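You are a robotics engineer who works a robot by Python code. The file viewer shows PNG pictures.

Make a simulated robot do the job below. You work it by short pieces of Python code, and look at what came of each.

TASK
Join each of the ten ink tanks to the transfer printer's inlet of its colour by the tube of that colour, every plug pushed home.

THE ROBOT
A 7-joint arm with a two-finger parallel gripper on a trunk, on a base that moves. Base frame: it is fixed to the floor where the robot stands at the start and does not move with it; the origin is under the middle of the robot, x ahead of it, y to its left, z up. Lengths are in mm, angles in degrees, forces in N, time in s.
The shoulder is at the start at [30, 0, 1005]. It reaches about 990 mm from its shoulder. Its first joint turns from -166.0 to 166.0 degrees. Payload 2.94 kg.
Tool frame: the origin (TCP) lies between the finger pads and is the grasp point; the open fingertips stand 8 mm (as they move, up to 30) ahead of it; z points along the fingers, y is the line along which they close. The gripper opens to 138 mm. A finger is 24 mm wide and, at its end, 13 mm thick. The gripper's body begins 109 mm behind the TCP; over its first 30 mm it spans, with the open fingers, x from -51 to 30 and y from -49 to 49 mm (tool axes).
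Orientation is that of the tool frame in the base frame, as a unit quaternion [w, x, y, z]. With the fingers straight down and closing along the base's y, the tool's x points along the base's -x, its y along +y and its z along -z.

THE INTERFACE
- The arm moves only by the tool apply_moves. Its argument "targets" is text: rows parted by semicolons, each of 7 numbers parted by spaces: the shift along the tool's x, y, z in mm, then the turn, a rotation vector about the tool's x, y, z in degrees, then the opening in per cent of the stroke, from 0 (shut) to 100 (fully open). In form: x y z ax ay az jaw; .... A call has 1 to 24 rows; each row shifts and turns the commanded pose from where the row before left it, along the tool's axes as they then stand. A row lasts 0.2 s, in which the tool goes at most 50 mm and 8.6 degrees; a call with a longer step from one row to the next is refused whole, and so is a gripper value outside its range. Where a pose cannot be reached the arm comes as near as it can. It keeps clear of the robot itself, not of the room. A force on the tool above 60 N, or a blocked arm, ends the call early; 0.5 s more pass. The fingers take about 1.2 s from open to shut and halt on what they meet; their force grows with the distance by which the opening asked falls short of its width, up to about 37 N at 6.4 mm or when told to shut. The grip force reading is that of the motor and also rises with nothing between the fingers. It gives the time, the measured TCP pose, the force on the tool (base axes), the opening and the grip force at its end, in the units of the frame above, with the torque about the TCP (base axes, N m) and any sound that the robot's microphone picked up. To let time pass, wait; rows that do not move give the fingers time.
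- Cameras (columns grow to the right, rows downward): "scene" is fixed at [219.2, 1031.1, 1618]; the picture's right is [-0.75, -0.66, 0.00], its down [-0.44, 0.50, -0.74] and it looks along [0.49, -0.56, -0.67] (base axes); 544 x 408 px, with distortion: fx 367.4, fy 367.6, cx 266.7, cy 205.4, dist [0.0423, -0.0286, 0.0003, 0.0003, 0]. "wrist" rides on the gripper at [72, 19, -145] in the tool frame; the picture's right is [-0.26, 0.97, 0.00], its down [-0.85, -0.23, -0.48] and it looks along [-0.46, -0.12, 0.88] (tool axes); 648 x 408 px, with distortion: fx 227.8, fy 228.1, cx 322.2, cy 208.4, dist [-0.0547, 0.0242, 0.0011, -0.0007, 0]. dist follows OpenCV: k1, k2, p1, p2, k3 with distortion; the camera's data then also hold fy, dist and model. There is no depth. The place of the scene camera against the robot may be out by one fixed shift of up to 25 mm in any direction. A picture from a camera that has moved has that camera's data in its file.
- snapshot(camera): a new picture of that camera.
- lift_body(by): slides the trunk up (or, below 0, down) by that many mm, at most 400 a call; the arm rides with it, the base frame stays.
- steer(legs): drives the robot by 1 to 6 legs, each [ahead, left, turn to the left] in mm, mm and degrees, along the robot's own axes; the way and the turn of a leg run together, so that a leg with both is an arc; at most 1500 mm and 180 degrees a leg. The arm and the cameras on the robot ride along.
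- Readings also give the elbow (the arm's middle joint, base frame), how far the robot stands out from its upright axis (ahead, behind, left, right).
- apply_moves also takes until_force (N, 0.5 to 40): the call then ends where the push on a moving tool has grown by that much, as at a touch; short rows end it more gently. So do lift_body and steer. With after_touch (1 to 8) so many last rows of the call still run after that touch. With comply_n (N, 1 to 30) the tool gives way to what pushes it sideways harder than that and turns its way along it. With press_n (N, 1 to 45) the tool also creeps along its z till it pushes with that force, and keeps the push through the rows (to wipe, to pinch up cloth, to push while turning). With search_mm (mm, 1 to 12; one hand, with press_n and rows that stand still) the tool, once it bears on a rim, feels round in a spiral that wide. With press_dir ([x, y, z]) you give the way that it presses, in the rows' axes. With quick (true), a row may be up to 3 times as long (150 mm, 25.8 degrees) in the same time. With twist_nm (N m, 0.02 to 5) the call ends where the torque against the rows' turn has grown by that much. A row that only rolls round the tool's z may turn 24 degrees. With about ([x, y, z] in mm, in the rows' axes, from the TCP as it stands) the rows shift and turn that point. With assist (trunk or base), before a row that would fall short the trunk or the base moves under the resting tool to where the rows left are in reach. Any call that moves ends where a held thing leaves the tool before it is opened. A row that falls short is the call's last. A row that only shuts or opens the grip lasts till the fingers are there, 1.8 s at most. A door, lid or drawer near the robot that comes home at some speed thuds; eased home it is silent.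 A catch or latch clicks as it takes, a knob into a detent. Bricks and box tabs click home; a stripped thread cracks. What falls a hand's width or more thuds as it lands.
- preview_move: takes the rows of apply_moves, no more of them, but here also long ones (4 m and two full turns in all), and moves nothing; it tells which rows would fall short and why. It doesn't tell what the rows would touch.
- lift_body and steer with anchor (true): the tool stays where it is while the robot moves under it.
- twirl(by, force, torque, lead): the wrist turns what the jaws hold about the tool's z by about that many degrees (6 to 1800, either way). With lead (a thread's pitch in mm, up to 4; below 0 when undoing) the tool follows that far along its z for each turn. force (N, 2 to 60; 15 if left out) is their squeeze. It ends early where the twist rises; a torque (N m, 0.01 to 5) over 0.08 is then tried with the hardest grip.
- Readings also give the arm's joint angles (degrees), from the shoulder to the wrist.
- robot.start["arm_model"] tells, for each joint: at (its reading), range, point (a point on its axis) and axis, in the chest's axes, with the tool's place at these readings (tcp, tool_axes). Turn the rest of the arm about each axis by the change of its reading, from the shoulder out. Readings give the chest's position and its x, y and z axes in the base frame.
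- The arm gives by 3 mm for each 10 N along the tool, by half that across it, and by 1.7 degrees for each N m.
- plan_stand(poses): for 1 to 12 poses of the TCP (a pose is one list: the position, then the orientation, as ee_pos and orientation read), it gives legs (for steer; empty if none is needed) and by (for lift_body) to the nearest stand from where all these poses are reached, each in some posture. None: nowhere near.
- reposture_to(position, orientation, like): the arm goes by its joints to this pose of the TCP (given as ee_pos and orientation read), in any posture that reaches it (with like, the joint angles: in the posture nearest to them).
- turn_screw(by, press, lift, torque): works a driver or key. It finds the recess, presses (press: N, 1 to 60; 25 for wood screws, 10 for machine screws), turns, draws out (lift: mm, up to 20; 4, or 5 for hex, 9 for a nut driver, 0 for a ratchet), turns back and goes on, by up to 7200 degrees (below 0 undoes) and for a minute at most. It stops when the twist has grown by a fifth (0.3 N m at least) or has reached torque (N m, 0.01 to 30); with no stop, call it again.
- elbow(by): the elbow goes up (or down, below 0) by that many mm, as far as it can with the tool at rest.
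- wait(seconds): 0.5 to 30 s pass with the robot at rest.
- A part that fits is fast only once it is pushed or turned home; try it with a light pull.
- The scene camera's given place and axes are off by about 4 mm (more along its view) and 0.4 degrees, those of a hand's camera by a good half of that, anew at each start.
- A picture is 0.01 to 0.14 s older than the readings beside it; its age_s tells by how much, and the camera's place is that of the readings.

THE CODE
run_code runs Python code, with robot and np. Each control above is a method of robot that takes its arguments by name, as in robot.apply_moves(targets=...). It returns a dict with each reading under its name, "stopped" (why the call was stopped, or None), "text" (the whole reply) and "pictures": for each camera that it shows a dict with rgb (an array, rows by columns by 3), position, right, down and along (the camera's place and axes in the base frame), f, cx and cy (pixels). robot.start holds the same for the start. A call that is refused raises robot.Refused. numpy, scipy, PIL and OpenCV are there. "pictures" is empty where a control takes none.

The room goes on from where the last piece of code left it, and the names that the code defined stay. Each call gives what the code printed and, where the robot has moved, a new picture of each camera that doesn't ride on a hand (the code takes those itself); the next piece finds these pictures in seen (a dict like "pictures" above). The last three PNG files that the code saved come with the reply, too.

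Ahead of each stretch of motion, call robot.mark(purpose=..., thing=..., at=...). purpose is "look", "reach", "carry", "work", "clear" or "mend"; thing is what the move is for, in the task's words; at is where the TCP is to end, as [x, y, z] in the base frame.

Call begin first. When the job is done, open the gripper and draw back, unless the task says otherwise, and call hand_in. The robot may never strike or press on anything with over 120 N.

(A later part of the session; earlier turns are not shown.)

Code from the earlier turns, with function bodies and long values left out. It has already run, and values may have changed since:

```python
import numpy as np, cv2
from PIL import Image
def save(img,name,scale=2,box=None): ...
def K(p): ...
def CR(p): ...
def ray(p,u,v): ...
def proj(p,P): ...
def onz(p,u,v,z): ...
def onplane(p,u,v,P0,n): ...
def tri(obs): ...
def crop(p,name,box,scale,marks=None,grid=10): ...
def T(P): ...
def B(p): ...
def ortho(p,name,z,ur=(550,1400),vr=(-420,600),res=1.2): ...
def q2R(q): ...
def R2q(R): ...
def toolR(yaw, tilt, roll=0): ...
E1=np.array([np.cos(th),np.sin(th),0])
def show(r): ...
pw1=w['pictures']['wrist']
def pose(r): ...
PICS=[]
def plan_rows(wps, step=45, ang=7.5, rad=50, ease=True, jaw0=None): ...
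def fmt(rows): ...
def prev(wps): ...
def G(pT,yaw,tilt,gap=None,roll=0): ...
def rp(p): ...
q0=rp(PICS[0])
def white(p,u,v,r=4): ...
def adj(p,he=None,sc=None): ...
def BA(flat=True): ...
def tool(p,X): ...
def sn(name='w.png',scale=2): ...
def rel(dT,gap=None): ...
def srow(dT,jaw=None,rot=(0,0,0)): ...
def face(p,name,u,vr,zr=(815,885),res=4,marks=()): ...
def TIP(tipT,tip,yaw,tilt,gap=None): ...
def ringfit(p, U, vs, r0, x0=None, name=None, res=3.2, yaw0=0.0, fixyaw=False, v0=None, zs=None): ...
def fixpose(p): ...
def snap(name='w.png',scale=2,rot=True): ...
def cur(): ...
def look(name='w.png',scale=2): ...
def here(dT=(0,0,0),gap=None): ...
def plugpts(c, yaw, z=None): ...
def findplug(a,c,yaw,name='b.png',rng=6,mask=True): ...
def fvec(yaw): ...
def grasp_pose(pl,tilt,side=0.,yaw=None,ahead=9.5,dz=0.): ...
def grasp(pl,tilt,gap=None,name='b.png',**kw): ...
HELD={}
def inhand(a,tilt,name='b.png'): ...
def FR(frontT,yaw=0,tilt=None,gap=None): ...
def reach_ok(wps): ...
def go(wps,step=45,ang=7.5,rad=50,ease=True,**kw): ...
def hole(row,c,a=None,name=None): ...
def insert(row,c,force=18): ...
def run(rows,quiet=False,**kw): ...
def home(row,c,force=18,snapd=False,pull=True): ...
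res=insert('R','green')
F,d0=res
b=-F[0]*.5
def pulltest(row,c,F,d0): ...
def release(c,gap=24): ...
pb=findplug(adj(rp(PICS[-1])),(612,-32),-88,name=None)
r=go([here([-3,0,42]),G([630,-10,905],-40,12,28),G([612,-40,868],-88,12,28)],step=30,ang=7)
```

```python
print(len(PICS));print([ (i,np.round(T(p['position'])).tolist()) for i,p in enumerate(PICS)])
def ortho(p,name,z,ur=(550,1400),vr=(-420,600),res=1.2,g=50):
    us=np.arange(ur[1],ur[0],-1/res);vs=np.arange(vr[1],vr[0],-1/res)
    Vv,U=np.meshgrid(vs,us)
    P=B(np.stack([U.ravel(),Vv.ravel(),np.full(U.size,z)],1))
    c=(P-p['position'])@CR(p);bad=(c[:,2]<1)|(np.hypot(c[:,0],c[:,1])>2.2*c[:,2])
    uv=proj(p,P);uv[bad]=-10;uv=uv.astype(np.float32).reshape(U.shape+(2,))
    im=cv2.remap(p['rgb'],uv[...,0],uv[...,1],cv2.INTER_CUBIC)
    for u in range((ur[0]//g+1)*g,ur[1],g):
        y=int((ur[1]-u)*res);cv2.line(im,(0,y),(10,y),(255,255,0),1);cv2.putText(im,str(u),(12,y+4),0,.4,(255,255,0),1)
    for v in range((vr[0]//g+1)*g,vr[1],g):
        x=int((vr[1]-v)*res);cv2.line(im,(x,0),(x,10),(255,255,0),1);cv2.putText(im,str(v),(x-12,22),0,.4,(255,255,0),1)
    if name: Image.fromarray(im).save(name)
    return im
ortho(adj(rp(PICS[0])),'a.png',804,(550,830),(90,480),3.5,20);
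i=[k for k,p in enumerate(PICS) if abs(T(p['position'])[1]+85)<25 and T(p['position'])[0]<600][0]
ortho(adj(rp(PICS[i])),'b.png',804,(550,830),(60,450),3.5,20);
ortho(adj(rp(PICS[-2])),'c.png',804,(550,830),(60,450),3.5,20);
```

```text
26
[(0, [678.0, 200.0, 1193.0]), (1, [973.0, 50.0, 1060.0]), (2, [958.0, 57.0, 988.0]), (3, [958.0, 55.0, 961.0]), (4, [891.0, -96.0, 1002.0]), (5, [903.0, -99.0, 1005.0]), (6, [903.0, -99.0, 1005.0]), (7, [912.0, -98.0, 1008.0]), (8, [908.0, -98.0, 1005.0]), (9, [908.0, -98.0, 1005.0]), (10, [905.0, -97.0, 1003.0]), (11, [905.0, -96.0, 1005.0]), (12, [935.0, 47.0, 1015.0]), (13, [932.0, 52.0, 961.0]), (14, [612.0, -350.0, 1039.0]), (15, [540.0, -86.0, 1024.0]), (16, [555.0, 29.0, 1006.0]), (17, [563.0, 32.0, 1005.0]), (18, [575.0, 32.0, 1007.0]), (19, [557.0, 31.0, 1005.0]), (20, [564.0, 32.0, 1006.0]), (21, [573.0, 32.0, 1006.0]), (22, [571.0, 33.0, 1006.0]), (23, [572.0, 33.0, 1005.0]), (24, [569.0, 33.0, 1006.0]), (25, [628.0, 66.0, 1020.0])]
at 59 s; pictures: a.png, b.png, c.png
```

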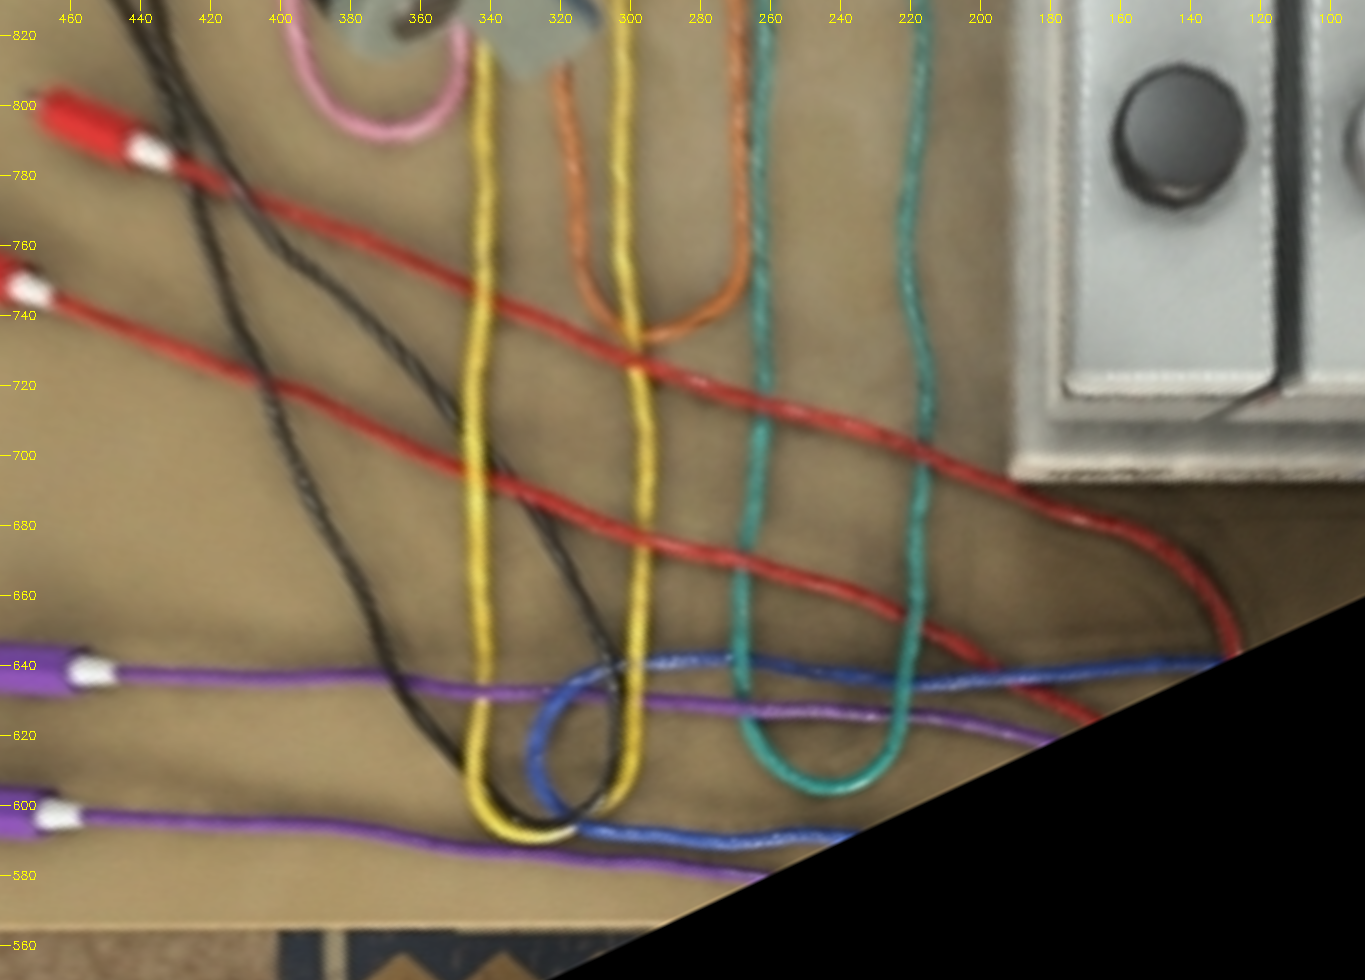

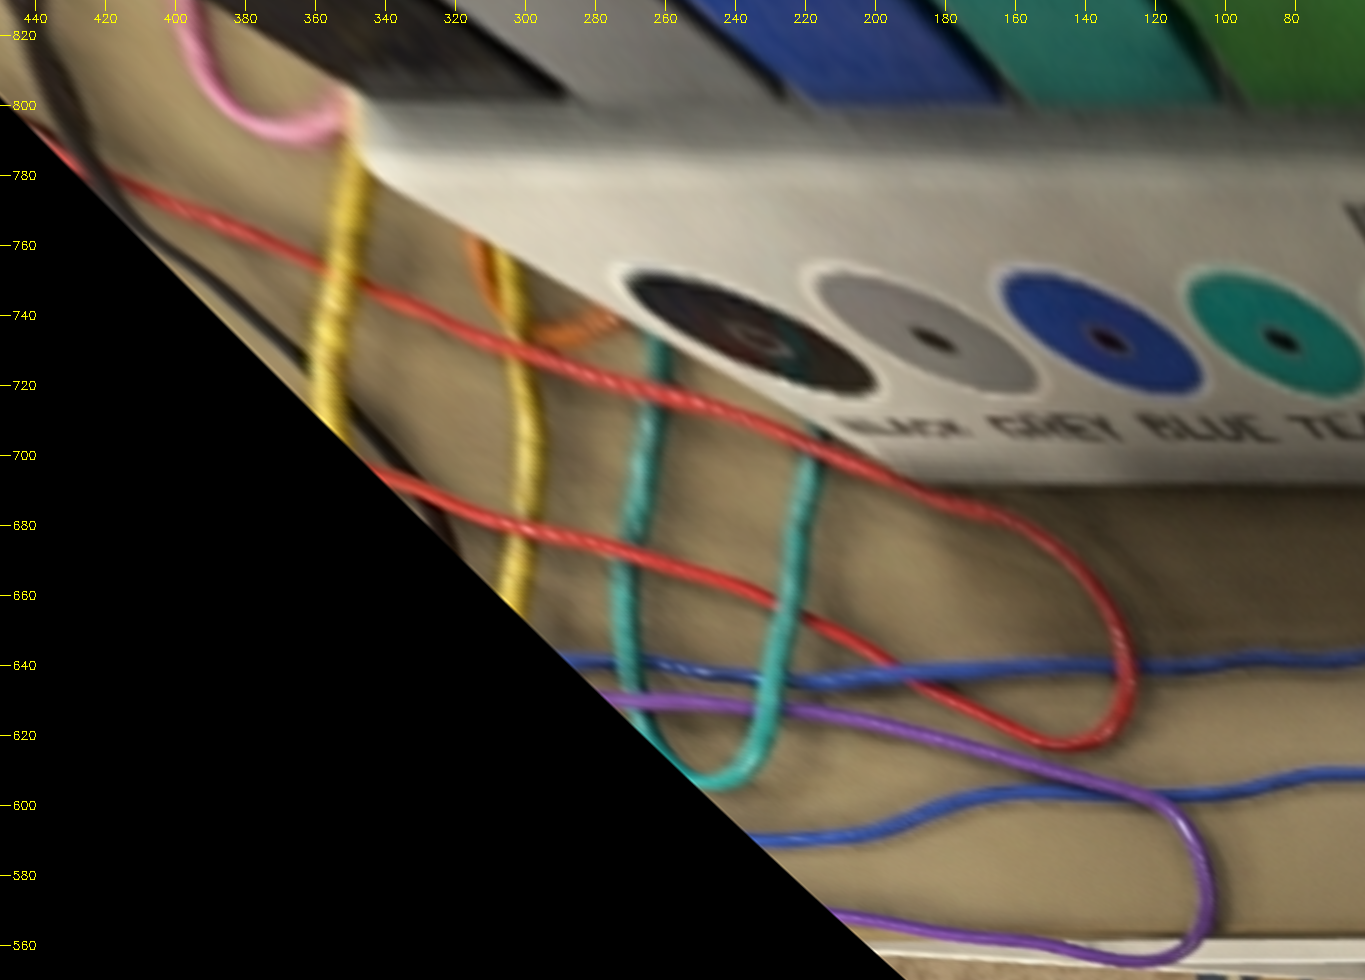

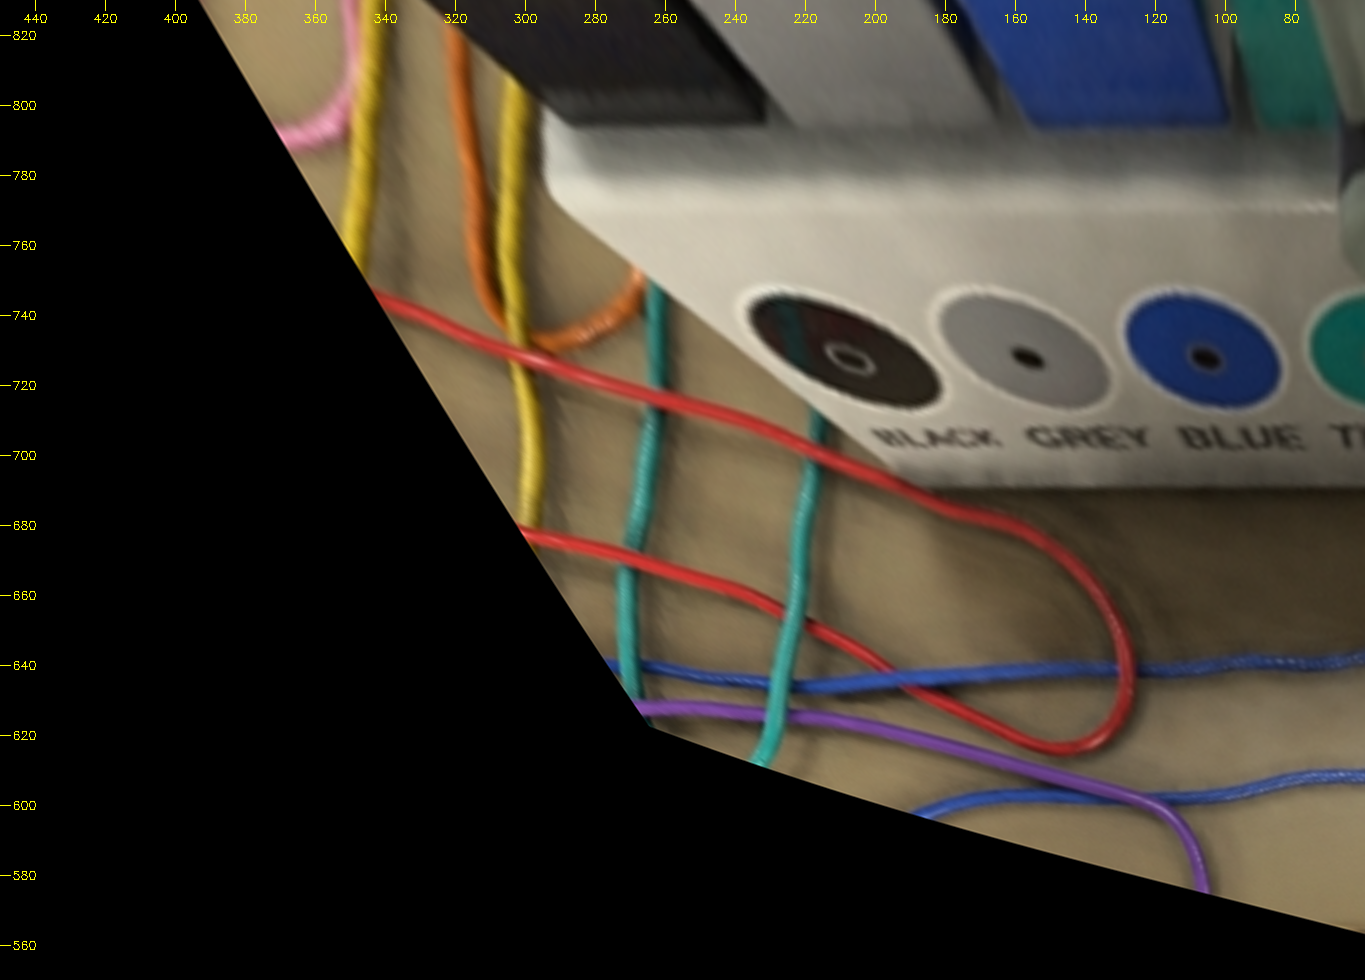

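```python
def ov(i,j,z,ur,vr,res):
    A=ortho(adj(rp(PICS[i])),None,z,ur,vr,res,20).astype(float);Bb=ortho(adj(rp(PICS[j])),None,z,ur,vr,res,20).astype(float)
    return ((A+Bb)/2).astype(np.uint8)
Image.fromarray(ov(0,15,802.5,(550,830),(60,450),3.5)).save('a.png')
Image.fromarray(ov(0,2,802.5,(760,1200),(190,480),3)).save('b.png')
crop(adj(rp(PICS[16])),'c.png',(0,160,260,408),5)
```

```text
at 59 s; pictures: a.png, b.png, c.png
```

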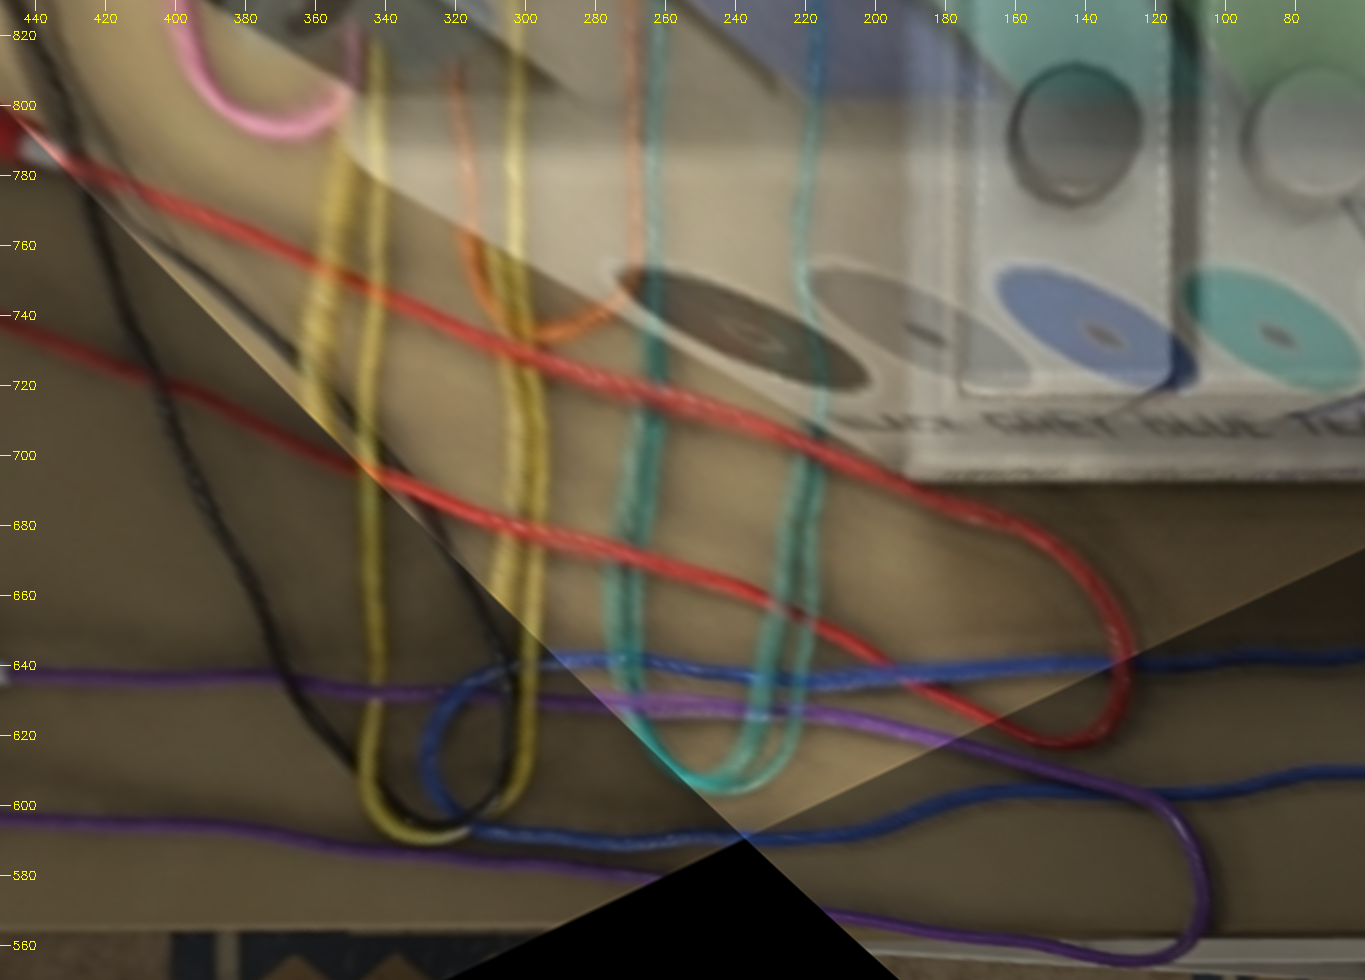

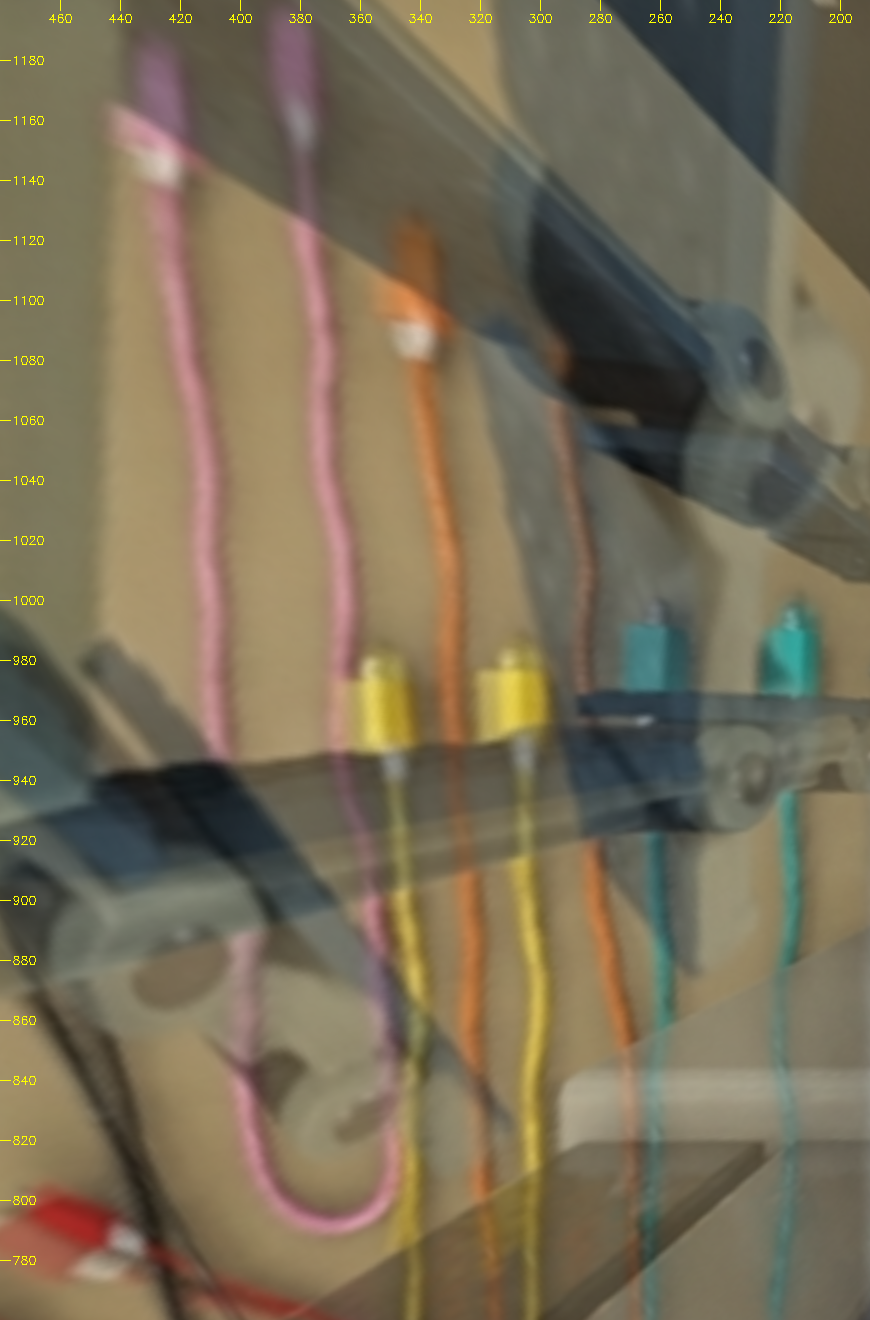

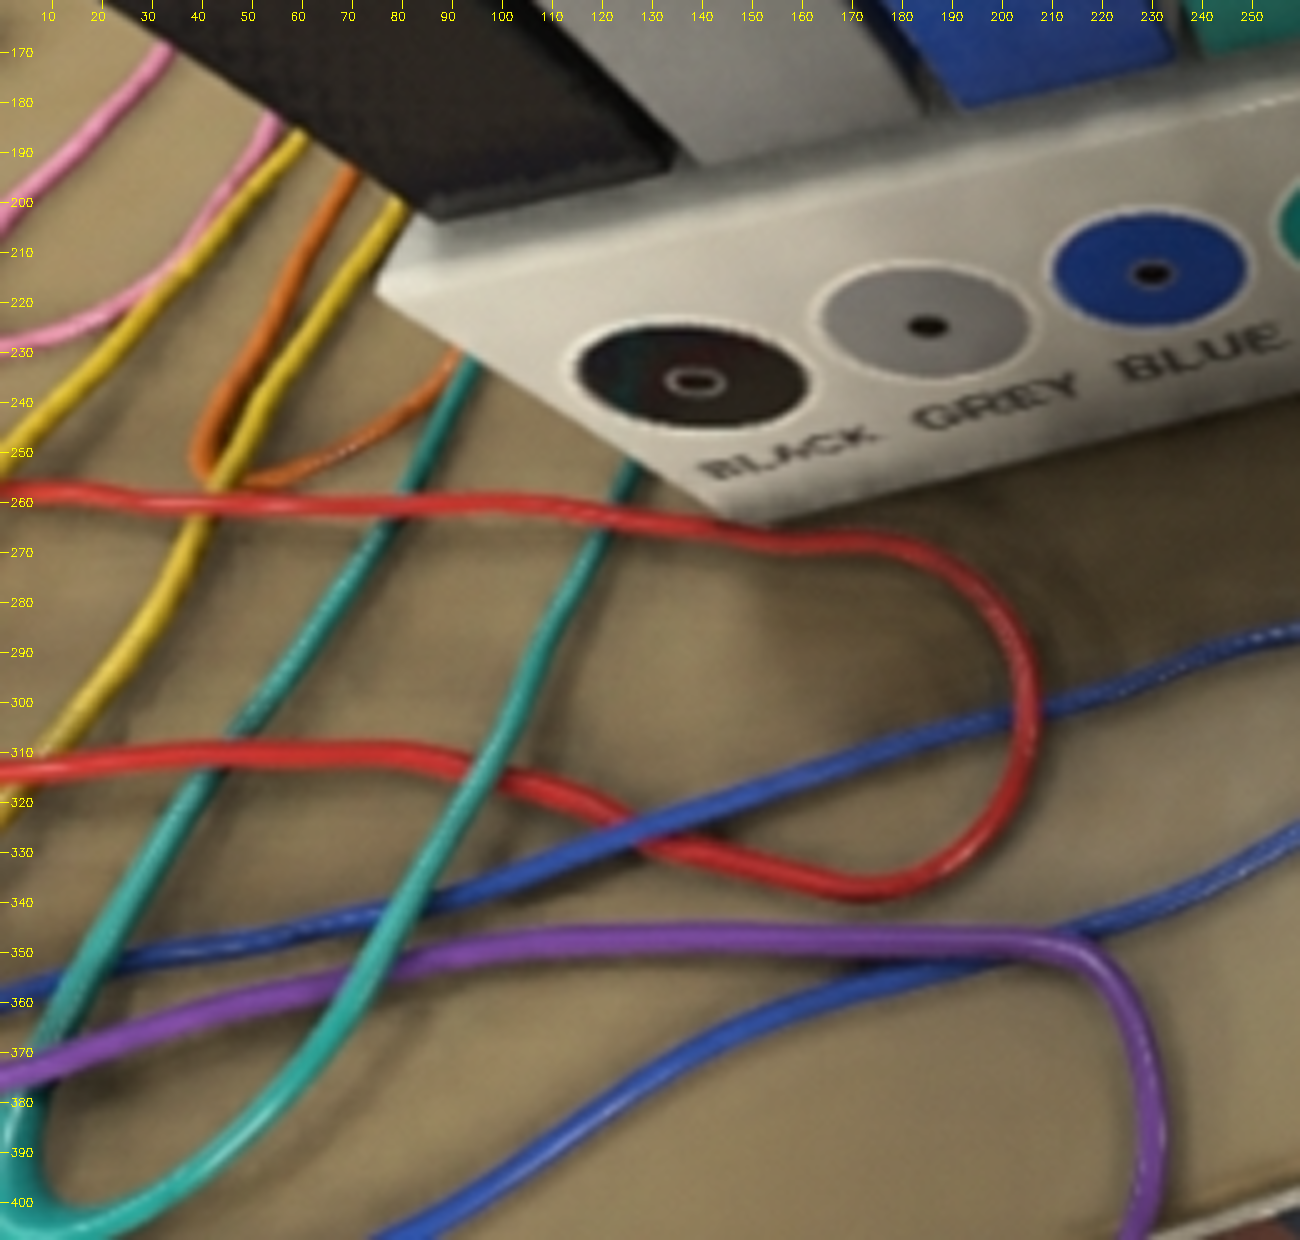

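```python
def crop2(p,box,scale):
    img=p['rgb'][box[1]:box[3],box[0]:box[2]];return cv2.resize(img,None,fx=scale,fy=scale,interpolation=cv2.INTER_LANCZOS4)
Image.fromarray(crop2(q0,(215,320,285,385),16)).save('a.png')
Image.fromarray(crop2(q0,(235,170,275,260),12)).save('b.png')
A=ortho(adj(rp(PICS[1])),None,805,(740,960),(380,520),4,20);Bb=ortho(adj(pw1),None,805,(740,960),(380,520),4,20)
Image.fromarray(np.hstack([A,Bb])).save('c.png')
import shutil,os;print(shutil.which('gcc'),shutil.which('cc'),os.cpu_count())
```

```text
None None 2
at 59 s; pictures: a.png, b.png, c.png
```

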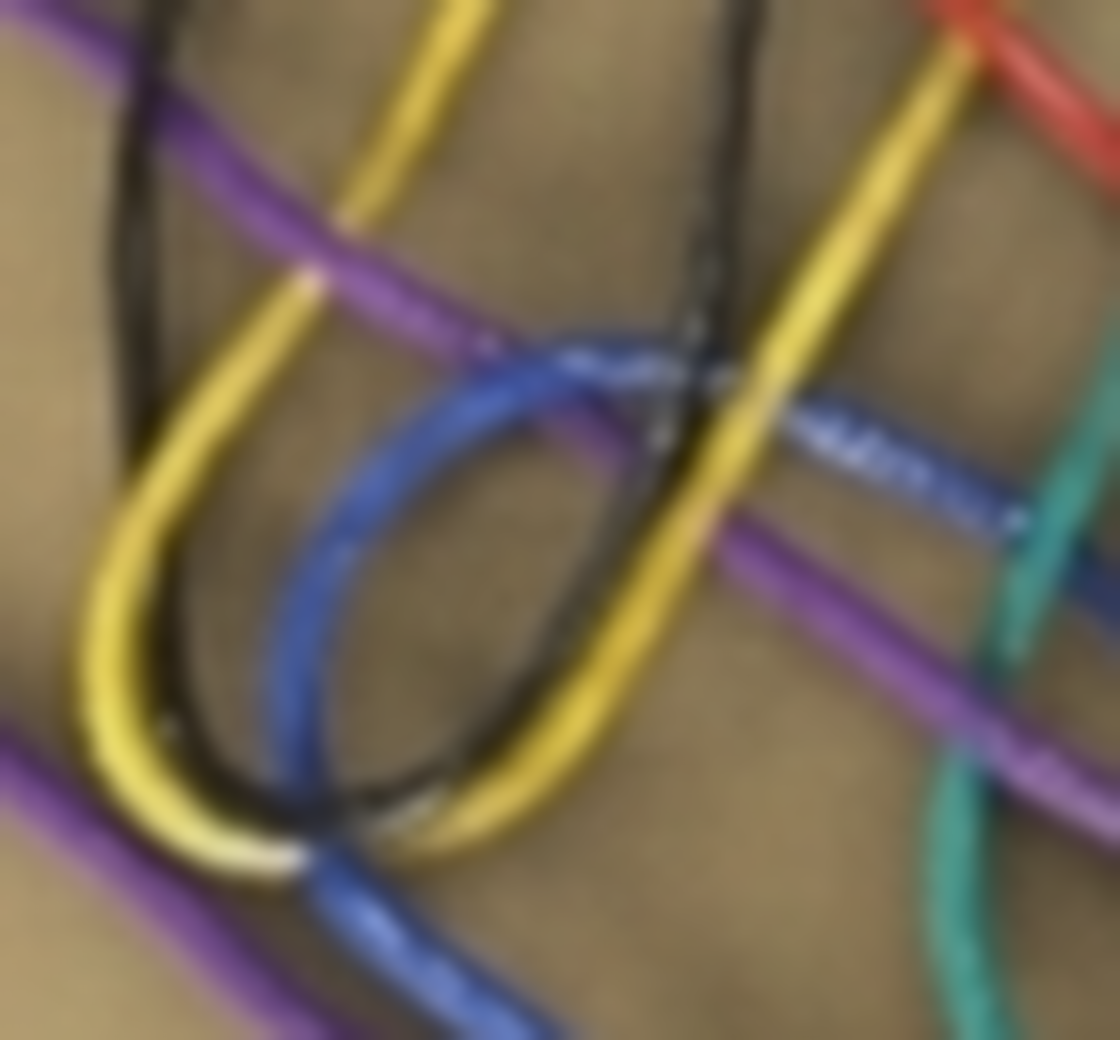

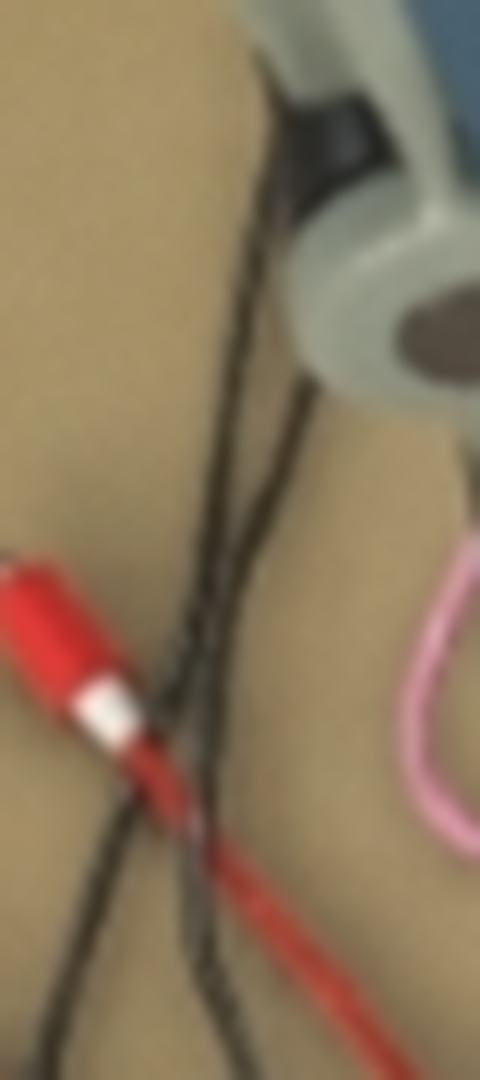

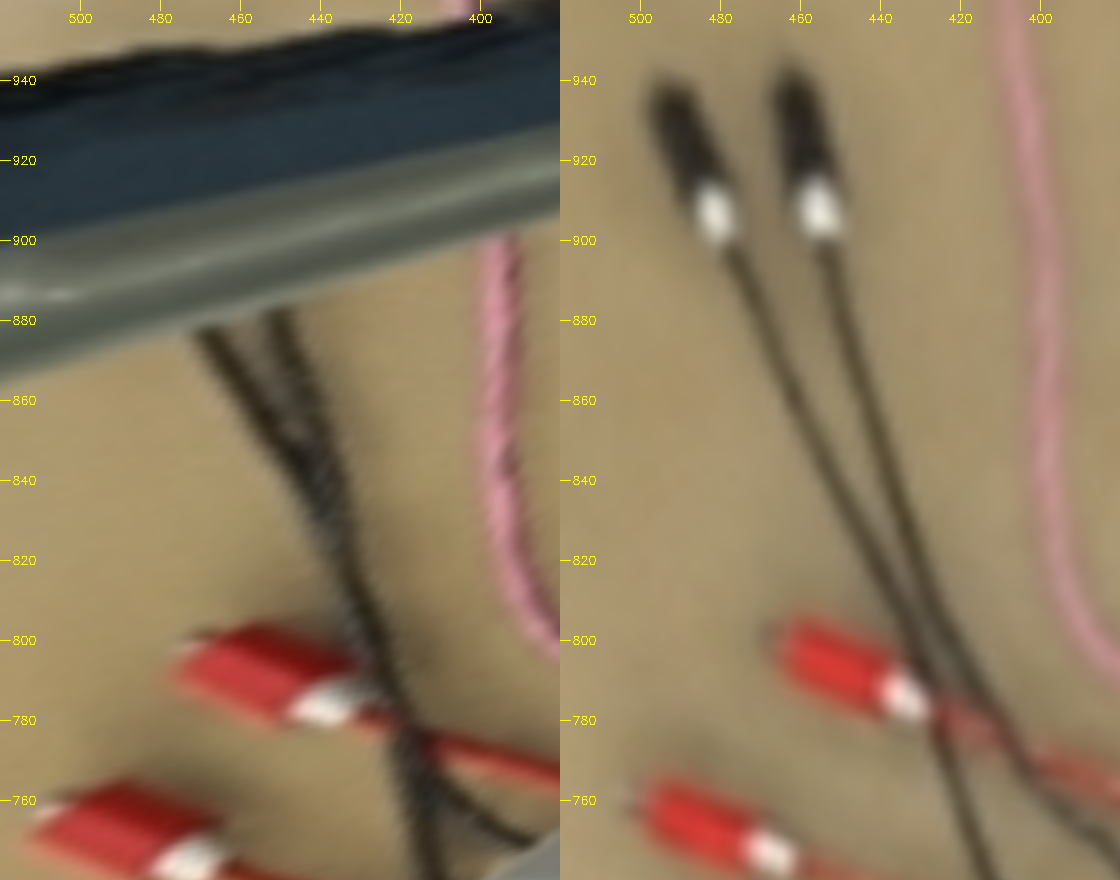

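```python
src=r'''
import numpy as np, random, math, itertools, pickle, sys, time
RK={c:165-39*i for i,c in enumerate('black grey blue teal green purple red pink yellow orange'.split())}
PR={c:75-39*i for i,c in enumerate('blue black teal grey red green yellow purple orange pink'.split())}
TUBES={
'blue':[(658,-50),(641,100),(635,215),(643,280),(638,310),(615,327),(597,318),(590,295),(591,230),(603,170),(603,110),(614,-55)],
'purple':[(598,485),(584,340),(575,250),(557,125),(572,104),(598,113),(624,210),(631,315),(640,478)],
'red':[(795,458),(745,341),(700,215),(684,165),(660,133),(630,127),(617,148),(655,221),(676,298),(695,343),(755,492)],
'teal':[(988,212),(700,218),(620,221),(604,242),(620,267),(714,263),(990,258)],
'yellow':[(970,349),(700,343),(605,344),(591,330),(591,312),(604,299),(700,297),(972,306)],
'black':[(930,463),(790,418),(755,398),(690,331),(640,304),(606,303),(597,320),(604,337),(640,370),(720,405),(810,432),(928,490)],
'orange':[(1110,295),(850,269),(748,268),(733,290),(745,313),(900,322),(1108,340)]}
ENDN={'blue':('Bi','Bo'),'purple':('Po','Pi'),'red':('Ri','Ro'),'teal':('Tr','Tl'),'yellow':('Yl','Yr'),'black':('Kr','Kl'),'orange':('Or','Ol')}
# (over, under, near)
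CR=[('red','black',(778,423)),('black','red',(773,410)),('yellow','red',(745,342)),('red','yellow',(726,298)),('red','teal',(714,262)),('red','teal',(700,217)),
('red','blue',(640,128)),('blue','red',(635,190)),('teal','red',(655,220)),('red','teal',(668,266)),('red','yellow',(676,297)),('red','black',(688,328)),('yellow','red',(695,343)),('black','red',(720,404)),
('teal','blue',(635,220)),('teal','blue',(642,266)),('teal','purple',(625,221)),('purple','teal',(627,267)),('yellow','blue',(640,298)),('black','blue',(639,304)),('blue','purple',(631,315)),
('black','blue',(598,318)),('blue','yellow',(593,310)),('purple','blue',(603,125)),('yellow','purple',(630,298)),('black','purple',(630,304)),('purple','yellow',(632,343)),('black','purple',(634,365)),
('yellow','black',(700,343)),('yellow','black',(612,344)),('yellow','orange',(738,298))]
def cross(A,B):
    a=A[:-1,None];da=(A[1:]-A[:-1])[:,None];b=B[None,:-1];db=(B[1:]-B[:-1])[None]
    den=da[...,0]*db[...,1]-da[...,1]*db[...,0];w=b-a;den=np.where(np.abs(den)<1e-9,1e-9,den)
    s=(w[...,0]*db[...,1]-w[...,1]*db[...,0])/den;t=(w[...,0]*da[...,1]-w[...,1]*da[...,0])/den
    i,j=np.nonzero((s>=0)&(s<1)&(t>=0)&(t<1));return i,j,s[i,j],t[i,j],np.sign(den[i,j])
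def arc(P): return np.r_[0,np.cumsum(np.hypot(*np.diff(P,axis=0).T))]
def init(TUBES=TUBES,CR=CR,verbose=False):
    # tube: points and their arc parameter; crossing: [over,s_over,under,s_under,sign]
    S={c:(np.array(p,float),arc(np.array(p,float))) for c,p in TUBES.items()};X=[]
    for a,b in itertools.combinations(S,2):
        for i,j,s,t,sg in zip(*cross(S[a][0],S[b][0])):
            p=S[a][0][i]*(1-s)+S[a][0][i+1]*s;sa=S[a][1][i]*(1-s)+S[a][1][i+1]*s;sb=S[b][1][j]*(1-t)+S[b][1][j+1]*t
            d,o=min((np.hypot(*(p-q)),o) for o,u,q in CR if {o,u}=={a,b})
            if verbose: print(a,b,p.round(),o,round(d))
            X.append((a,sa,b,sb,sg) if o==a else (b,sb,a,sa,-sg))
    return S,X
def at(P,s,x): return np.array([np.interp(x,s,P[:,0]),np.interp(x,s,P[:,1])])
def move(S,X,c,e,dest,k,fixed):
    P,s=S[c];un=[x[3] for x in X if x[2]==c]
    if un:
        alls=sorted([x[1] for x in X if x[0]==c]+un)
        if e==0: cut=min(un);nb=[a for a in alls if a<cut]; cut-=min(5,(cut-(nb[-1] if nb else s[0]))/2)
        else: cut=max(un);nb=[a for a in alls if a>cut];cut+=min(5,((nb[0] if nb else s[-1])-cut)/2)
    else: cut=s[-1]-1 if e==0 else s[0]+1
    if e==0: m=s>cut;avail=cut-s[0];X=[x for x in X if not(x[0]==c and x[1]<cut)]
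    else: m=s<cut;avail=s[-1]-cut;X=[x for x in X if not(x[0]==c and x[1]>cut)]
    st=at(P,s,cut);j=k*.137
    if dest=='R':
        path=[st]+([(682-j,200+j)] if st[0]>682 and st[1]>200 else [])+[(640-j,RK[c]+(12 if st[1]>RK[c] else -12)+j*.1),(692,RK[c])]
    elif dest=='P': path=[st,(985+j,PR[c]+j*.1),(1031,PR[c])]
    else: path=[st,(dest[0]+j*.1,dest[1]+j*.13)]
    path=np.array(path,float);L=arc(path);ps=cut+(L if e else -L)
    keep=(np.vstack([st,P[m]]),np.r_[cut,s[m]]) if e==0 else (np.vstack([P[m],st]),np.r_[s[m],cut])
    for o in S:
        Q,q=S[o] if o!=c else keep
        for i,jj,a,b,sg in zip(*cross(path,Q)):
            if o==c and i==0 and a<1e-6: continue
            X.append((c,ps[i]*(1-a)+ps[i+1]*a,o,q[jj]*(1-b)+q[jj+1]*b,sg if e else -sg))
    S=dict(S)
    S[c]=(np.vstack([path[:0:-1],keep[0]]),np.r_[ps[:0:-1],keep[1]]) if e==0 else (np.vstack([keep[0],path[1:]]),np.r_[keep[1],ps[1:]])
    return S,X,avail,L[-1]
def simplify(X):
    # removes bights and curls (Reidemeister I and II) from the crossing list
    X=list(X)
    while True:
        seq={}
        for n,x in enumerate(X): seq.setdefault(x[0],[]).append((x[1],n,1));seq.setdefault(x[2],[]).append((x[3],n,0))
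        ov=set();un=set();kill=None
        for c,l in seq.items():
            l.sort()
            for a,b in zip(l,l[1:]):
                if a[1]==b[1]: kill={a[1]}
                elif a[2]==b[2] and X[a[1]][4]!=X[b[1]][4]: (ov if a[2] else un).add(frozenset((a[1],b[1])))
        if kill is None and ov&un: kill=next(iter(ov&un))
        if kill is None: return X
        X=[x for n,x in enumerate(X) if n not in kill]
def links(X):
    d={}
    for x in X:
        if x[0]!=x[2]: d[(x[0],x[2])]=d.get((x[0],x[2]),0)+x[4]
    return {(a,b):min(abs(v),abs(d.get((b,a),0))) for (a,b),v in d.items() if a<b and min(abs(v),abs(d.get((b,a),0)))}
def evaluate(seq,asg,S,X,fixed0=None,verbose=False):
    fixed=dict(fixed0 or {});cost=0
    for k,(c,e,dest) in enumerate(seq):
        if (c,e) in fixed: cost+=5;continue
        if dest is None: dest='R' if asg[c]==e else 'P'
        S,X,av,L=move(S,X,c,e,dest,k+1,fixed)
        pen=0
        if isinstance(dest,str):
            if dest=='P' and (c,1-e) not in fixed: pen+=.35
            fixed[(c,e)]=dest
            if (c,1-e) in fixed:
                pen+=.12*sum(1 for x in X if x[2]==c and not((x[0],0) in fixed and (x[0],1) in fixed) and x[0]!=c)
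            else: pen+=max(0,L-av-40)/1200
        else: pen+=.5+max(0,L-av-20)/100+max(0,av*.7-L)/150
        cost+=pen
        if verbose: print('  ',ENDN[c][e],dest,'avail %.0f need %.0f pen %.2f'%(av,L,pen),'under:',[x[0][:3] for x in X if x[2]==c])
    lk=links(X);Xs=simplify(X)
    if verbose: print('   links',lk,'crossings',len(X),'->',len(Xs))
    return cost+sum(lk.values())*1.0+.04*len(Xs)
def rndpark(): return (random.uniform(600,1050),random.uniform(230,530))
def anneal(S,X,T=25,fixed0=None,asg0=None,seed=0,maxpark=3):
    random.seed(seed);fixed0=fixed0 or {}
    seq=[(c,e,None) for c in S for e in(0,1) if (c,e) not in fixed0];random.shuffle(seq);asg={c:random.randint(0,1) for c in S}
    for (c,e),d in fixed0.items(): asg[c]=e if d=='R' else 1-e
    free=[c for c in S if (c,0) not in fixed0 and (c,1) not in fixed0]
    cur=evaluate(seq,asg,S,X,fixed0);best=(cur,seq,asg);t0=time.time();n=0
    while (f:=(time.time()-t0)/T)<1:
        n+=1;s=list(seq);a=dict(asg);r=random.random();pk=[i for i,m in enumerate(s) if m[2] is not None]
        if r<.55: m=s.pop(random.randrange(len(s)));s.insert(random.randint(0,len(s)),m)
        elif r<.75 and free:
            c=random.choice(free);a[c]=1-a[c]
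            if random.random()<.6: s=[(x,1-e if x==c and d is None else e,d) for x,e,d in s]
        elif r<.87 and len(pk)<maxpark:
            i=random.randrange(len(s));s.insert(random.randint(0,i),(s[i][0],s[i][1],rndpark()))
        elif pk:
            i=random.choice(pk)
            if random.random()<.4: s.pop(i)
            else: s[i]=(s[i][0],s[i][1],(min(1050,max(600,s[i][2][0]+random.gauss(0,60))),min(530,max(230,s[i][2][1]+random.gauss(0,60)))))
        c=evaluate(s,a,S,X,fixed0);temp=.5*(1-f)+.03
        if c<cur or random.random()<math.exp((cur-c)/temp):
            seq,asg,cur=s,a,c
            if c<best[0]: best=(c,s,a)
    return best+(n,)
'''
open('tangle.py','w').write(src)
TG={};exec(src,TG)
S0,X0=TG['init'](verbose=True);print(len(X0),len(TG['CR']),TG['links'](X0))
t0=time.time();res=[TG['anneal'](S0,X0,T=20,seed=s) for s in range(2)]
for c,seq,asg,n in res: print(c,n);TG['evaluate'](seq,asg,S0,X0,verbose=True)
```

```text
blue purple [631. 315.] blue 0
blue purple [603. 132.] purple 7
blue red [639. 129.] red 1
blue red [637. 186.] blue 5
blue teal [636. 220.] teal 1
blue teal [641. 266.] teal 1
blue yellow [640. 298.] yellow 0
blue yellow [594. 309.] blue 2
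blue black [639. 304.] black 0
blue black [598. 318.] black 0
purple teal [625. 221.] teal 0
purple teal [628. 267.] purple 1
purple yellow [630. 298.] yellow 0
purple yellow [633. 344.] purple 1
purple black [630. 304.] black 0
purple black [634. 364.] black 1
red teal [701. 218.] red 1
red teal [717. 263.] red 3
red teal [654. 220.] teal 1
red teal [667. 265.] red 1
red yellow [746. 344.] yellow 2
red yellow [730. 298.] red 4
red yellow [676. 298.] red 1
red yellow [695. 343.] yellow 0
red black [774. 409.] black 2
red black [780. 423.] red 2
red black [690. 331.] red 4
red black [720. 405.] black 1
yellow black [702. 343.] yellow 2
yellow black [612. 344.] yellow 0
yellow orange [737. 298.] yellow 1
31 31 {('blue', 'purple'): np.float64(1.0), ('blue', 'red'): np.float64(1.0), ('blue', 'yellow'): np.float64(1.0), ('purple', 'teal'): np.float64(1.0), ('purple', 'yellow'): np.float64(1.0), ('red', 'teal'): np.float64(1.0), ('black', 'red'): np.float64(2.0)}
5.727853258262062 2850
   Yl P avail 332 need 657 pen 0.59 under: ['blu', 'pur', 'red', 'red', 'yel']
   Kr (763.6087654706677, 530) avail 276 need 208 pen 0.50 under: ['red', 'red', 'yel', 'yel', 'bla']
   Ri R avail 229 need 368 pen 0.08 under: ['blu', 'tea', 'bla', 'yel', 'yel', 'bla', 'red']
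   Po R avail 522 need 288 pen 0.00 under: ['blu', 'tea', 'yel', 'bla', 'bla']
   Yr R avail 291 need 488 pen 0.48 under: ['blu', 'pur', 'red', 'yel', 'red', 'yel']
   Ol R avail 779 need 869 pen 0.04 under: []
   Or P avail 869 need 344 pen 0.00 under: []
   Tr R avail 258 need 253 pen 0.00 under: ['pur', 'red', 'red', 'yel', 'yel', 'red', 'yel', 'yel']
   Tl P avail 292 need 438 pen 0.48 under: ['pur', 'red', 'red', 'yel', 'yel', 'red', 'yel', 'yel']
   Kl R avail 226 need 310 pen 0.04 under: ['red', 'yel', 'yel', 'bla']
   Kr P avail 208 need 463 pen 0.12 under: ['red', 'yel', 'yel', 'bla']
   Pi P avail 109 need 712 pen 0.12 under: ['blu', 'tea', 'yel', 'bla', 'bla', 'yel']
   Ro P avail 92 need 599 pen 0.12 under: ['blu', 'tea', 'yel', 'yel', 'red', 'pur', 'pur', 'pur', 'yel', 'yel', 'yel', 'tea', 'tea', 'tea', 'tea', 'bla', 'bla', 'bla', 'pur']
   Bo R avail 372 need 274 pen 0.00 under: ['red', 'tea', 'tea', 'yel', 'bla', 'bla', 'red', 'pur', 'yel', 'tea', 'tea', 'blu']
   Bi P avail 24 need 391 pen 0.00 under: ['red', 'tea', 'tea', 'yel', 'bla', 'bla', 'red', 'pur', 'yel', 'tea', 'tea', 'blu']
   links {} crossings 89 -> 79
6.273959353003159 2671
   Tr R avail 282 need 230 pen 0.00 under: ['pur', 'red', 'red', 'red']
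   Po R avail 522 need 288 pen 0.00 under: ['blu', 'tea', 'yel', 'bla', 'bla']
   Yr R avail 239 need 502 pen 0.19 under: ['blu', 'pur', 'red', 'red']
   Or R avail 779 need 879 pen 0.05 under: []
   Ol P avail 879 need 344 pen 0.00 under: []
   Yl P avail 332 need 657 pen 0.48 under: ['blu', 'pur', 'red', 'red', 'yel', 'yel']
   Pi P avail 109 need 713 pen 0.48 under: ['blu', 'tea', 'yel', 'bla', 'bla', 'yel']
   Kr (813.5364875630065, 530) avail 276 need 230 pen 0.50 under: ['red', 'red', 'yel', 'yel', 'pur', 'pur', 'bla']
   Tl P avail 268 need 419 pen 0.36 under: ['pur', 'red', 'red', 'red', 'yel', 'yel', 'yel', 'yel', 'yel', 'pur']
   Ri R avail 191 need 407 pen 0.15 under: ['blu', 'tea', 'bla', 'tea', 'tea', 'pur', 'pur', 'yel', 'yel', 'yel', 'yel', 'pur', 'pur', 'red']
   Bo R avail 372 need 274 pen 0.00 under: ['red', 'tea', 'tea', 'yel', 'bla', 'bla', 'tea', 'tea', 'pur', 'yel', 'red', 'blu']
   Bi P avail 24 need 391 pen 0.48 under: ['red', 'tea', 'tea', 'yel', 'bla', 'bla', 'tea', 'tea', 'pur', 'yel', 'red', 'blu']
   Kl R avail 199 need 324 pen 0.07 under: ['red', 'yel', 'yel', 'pur', 'pur', 'bla']
   Kr P avail 230 need 463 pen 0.12 under: ['red', 'yel', 'yel', 'pur', 'pur', 'bla']
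   Ro P avail 89 need 601 pen 0.00 under: ['blu', 'tea', 'bla', 'tea', 'tea', 'pur', 'pur', 'yel', 'yel', 'yel', 'yel', 'pur', 'pur', 'red', 'blu', 'blu', 'blu', 'bla', 'bla']
   links {} crossings 93 -> 85
at 59 s; pictures: none, as the robot has not moved
```

```python
src2=src+r'''
def fas(X,tubes):
    n=len(tubes);ix={c:i for i,c in enumerate(tubes)};W=[[0]*n for _ in range(n)]
    for x in X:
        if x[0]!=x[2]: W[ix[x[2]]][ix[x[0]]]+=1
    best=[0]+[99]*((1<<n)-1)
    for m in range(1<<n):
        b=best[m]
        for i in range(n):
            if not m>>i&1:
                w=W[i];c=b+sum(w[j] for j in range(n) if not m>>j&1)
                if c<best[m|1<<i]: best[m|1<<i]=c
    return best[-1]
def segdist(p,P):
    d=P[1:]-P[:-1];t=np.clip(((p-P[:-1])*d).sum(1)/((d*d).sum(1)+1e-9),0,1);return np.hypot(*(P[:-1]+d*t[:,None]-p).T).min()
RACK=np.array([(680,-215),(680,200),(900,200),(900,-215),(680,-215.)])
def stub(S,X,c,e):
    P,s=S[c];un=[x[3] for x in X if x[2]==c]
    if not un: return None,None
    cut=min(un)-5 if e==0 else max(un)+5
    return at(P,s,cut),(cut-s[0] if e==0 else s[-1]-cut)
def children(node):
    cost,S,X,fixed,hist=node;k=len(hist)+1;out=[];Xs=simplify(X)
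    for c in S:
        nu=sum(1 for x in X if x[2]==c and x[0]!=c);nus=sum(1 for x in Xs if x[2]==c and x[0]!=c)
        if nus==0:
            S2={o:v for o,v in S.items() if o!=c};X2=[x for x in X if c not in(x[0],x[2])]
            ch=(cost+.06*nu,S2,X2,fixed,hist+[(c,'done',nu)])
            if nu==0: return [ch]
            out.append(ch)
    for c in S:
        for e in(0,1):
            if (c,e) in fixed: continue
            st,av=stub(S,X,c,e)
            if st is None or av<60: continue
            for dest in('R','P'):
                if (c,1-e) in fixed: continue
                S2,X2,av2,L=move(S,X,c,e,dest,k,fixed)
                ex=L-av2+(170 if dest=='P' else 15)
                if ex<PULL: out.append((cost+max(0,ex)/250+(.3 if dest=='P' else 0),S2,X2,{**fixed,(c,e):dest},hist+[(ENDN[c][e],dest,round(ex))]))
            seen={}
            if hist and hist[-1][0]==ENDN[c][e]: continue
            for fr in(1,.8,.6):
                for an in np.radians(np.arange(0,360,6)):
                    p=st+av*fr*np.array([np.cos(an),np.sin(an)])
                    if not(590<p[0]<1000 and -290<p[1]<535) or (p[0]>640 and p[1]<240): continue
                    path=np.array([st,p])
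                    if len(cross(path,RACK)[0]): continue
                    S2,X2,_,_=move(S,X,c,e,tuple(p),k,fixed)
                    cl=min([segdist(p,S[o][0]) for o in S if o!=c]+[segdist(S[o][0][-ee],path) for o in S for ee in(0,1) if (o,ee)!=(c,e) and (o,ee) not in fixed])
                    if cl<22: continue
                    sig=tuple(x[2] for x in sorted((x for x in X2 if x[0]==c),key=lambda x:x[1]))
                    pen=1+(1-fr)*.5+max(0,40-cl)/100
                    if sig not in seen or pen<seen[sig][0]-cost: seen[sig]=(cost+pen,S2,X2,fixed,hist+[(ENDN[c][e],'park',tuple(np.round(p).astype(int).tolist()))])
            out+=seen.values()
    return out
def key(n):
    seq={}
    for x in n[2]: seq.setdefault(x[0],[]).append((x[1],x[2],1));seq.setdefault(x[2],[]).append((x[3],x[0],0))
    return (tuple(sorted(n[1])),tuple(sorted(k for k in n[3] if k[0] in n[1])),tuple((c,tuple(a[1:] for a in sorted(l))) for c,l in sorted(seq.items())))
PULL=130
def beam(S,X,fixed=None,W=60,alpha=.5,maxd=32,log=print):
    nodes=[(0,S,X,fixed or {},[])];sols=[];seen={}
    for d in range(maxd):
        nx={}
        for n in nodes:
            for ch in children(n):
                if not ch[1]: sols.append(ch);continue
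                kk=key(ch)
                if seen.get(kk,99)<=ch[0]: continue
                seen[kk]=ch[0];nx[kk]=ch
        sc=[]
        for ch in nx.values():
            Xs=simplify(ch[2]);sc.append((ch[0]+alpha*fas(Xs,list(ch[1]))+.05*len(Xs)+.25*len(ch[1])+.35*sum(links(Xs).values())+.2*sum(1 for k in ch[3] if k[0] in ch[1]),ch))
        sc.sort(key=lambda t:t[0]);bs=min([s[0] for s in sols]+[99]);nodes=[c for _,c in sc if c[0]<bs][:W]
        if not nodes: break
        log(d,len(sc),round(sc[0][0],2),nodes[0][4])
    sols.sort(key=lambda s:s[0]);return sols
if __name__=='__main__':
    S,X=init();PULL=int(sys.argv[3])
    sols=beam(S,X,W=int(sys.argv[1]),alpha=float(sys.argv[2]),log=lambda *a:print(*a,flush=True))
    for s in sols[:8]: print('SOL',round(s[0],2),s[4],flush=True)
    print('END',flush=True)
'''
open('tangle.py','w').write(src2)
import subprocess,sys
pr=[subprocess.Popen([sys.executable,'tangle.py',str(w),str(al),str(pl_)],stdout=open('log%d.txt'%i,'w'),stderr=subprocess.STDOUT,env={**os.environ,'OMP_NUM_THREADS':'1','OPENBLAS_NUM_THREADS':'1'}) for i,(w,al,pl_) in enumerate(((40,.7,130),(40,1.1,60)))]
time.sleep(50)
for i in range(2): print(open('log%d.txt'%i).read()[-1500:])
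```

```text
0 44 12.8 [('Yl', 'park', (719, 526))]
1 1168 12.4 [('Bi', 'R', -82), ('Po', 'R', -219)]

0 44 16.0 [('Yl', 'park', (719, 526))]
1 1163 15.8 [('Yl', 'park', (719, 526)), ('Kr', 'park', (804, 526))]
at 59 s; pictures: none, as the robot has not moved
```

```python
time.sleep(110)
for i in range(2): print(open('log%d.txt'%i).read()[-2500:])
```

```text
0 44 12.8 [('Yl', 'park', (719, 526))]
1 1168 12.4 [('Bi', 'R', -82), ('Po', 'R', -219)]
2 1390 12.1 [('Bi', 'R', -82), ('Po', 'R', -219), ('Yl', 'park', (719, 526))]
3 1373 12.3 [('Bi', 'R', -82), ('Po', 'R', -219), ('Yl', 'park', (719, 526)), ('Kr', 'park', (804, 526))]
4 1585 11.95 [('Bi', 'R', -82), ('Po', 'R', -219), ('Yl', 'park', (719, 526)), ('Kr', 'park', (804, 526)), ('Ri', 'R', -125)]
5 1585 11.85 [('Bi', 'R', -82), ('Po', 'R', -219), ('Yl', 'park', (719, 526)), ('Kr', 'park', (804, 526)), ('Ri', 'R', -125), ('Tr', 'park', (596, 522))]

0 44 16.0 [('Yl', 'park', (719, 526))]
1 1163 15.8 [('Yl', 'park', (719, 526)), ('Kr', 'park', (804, 526))]
2 1418 14.9 [('Bi', 'R', -82), ('Po', 'R', -219), ('Yl', 'park', (719, 526))]
3 1388 14.7 [('Bi', 'R', -82), ('Po', 'R', -219), ('Yl', 'park', (719, 526)), ('Kr', 'park', (804, 526))]
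4 1528 14.35 [('Bi', 'R', -82), ('Po', 'R', -219), ('Yl', 'park', (719, 526)), ('Kr', 'park', (804, 526)), ('Ri', 'R', -125)]
at 59 s; pictures: none, as the robot has not moved
```

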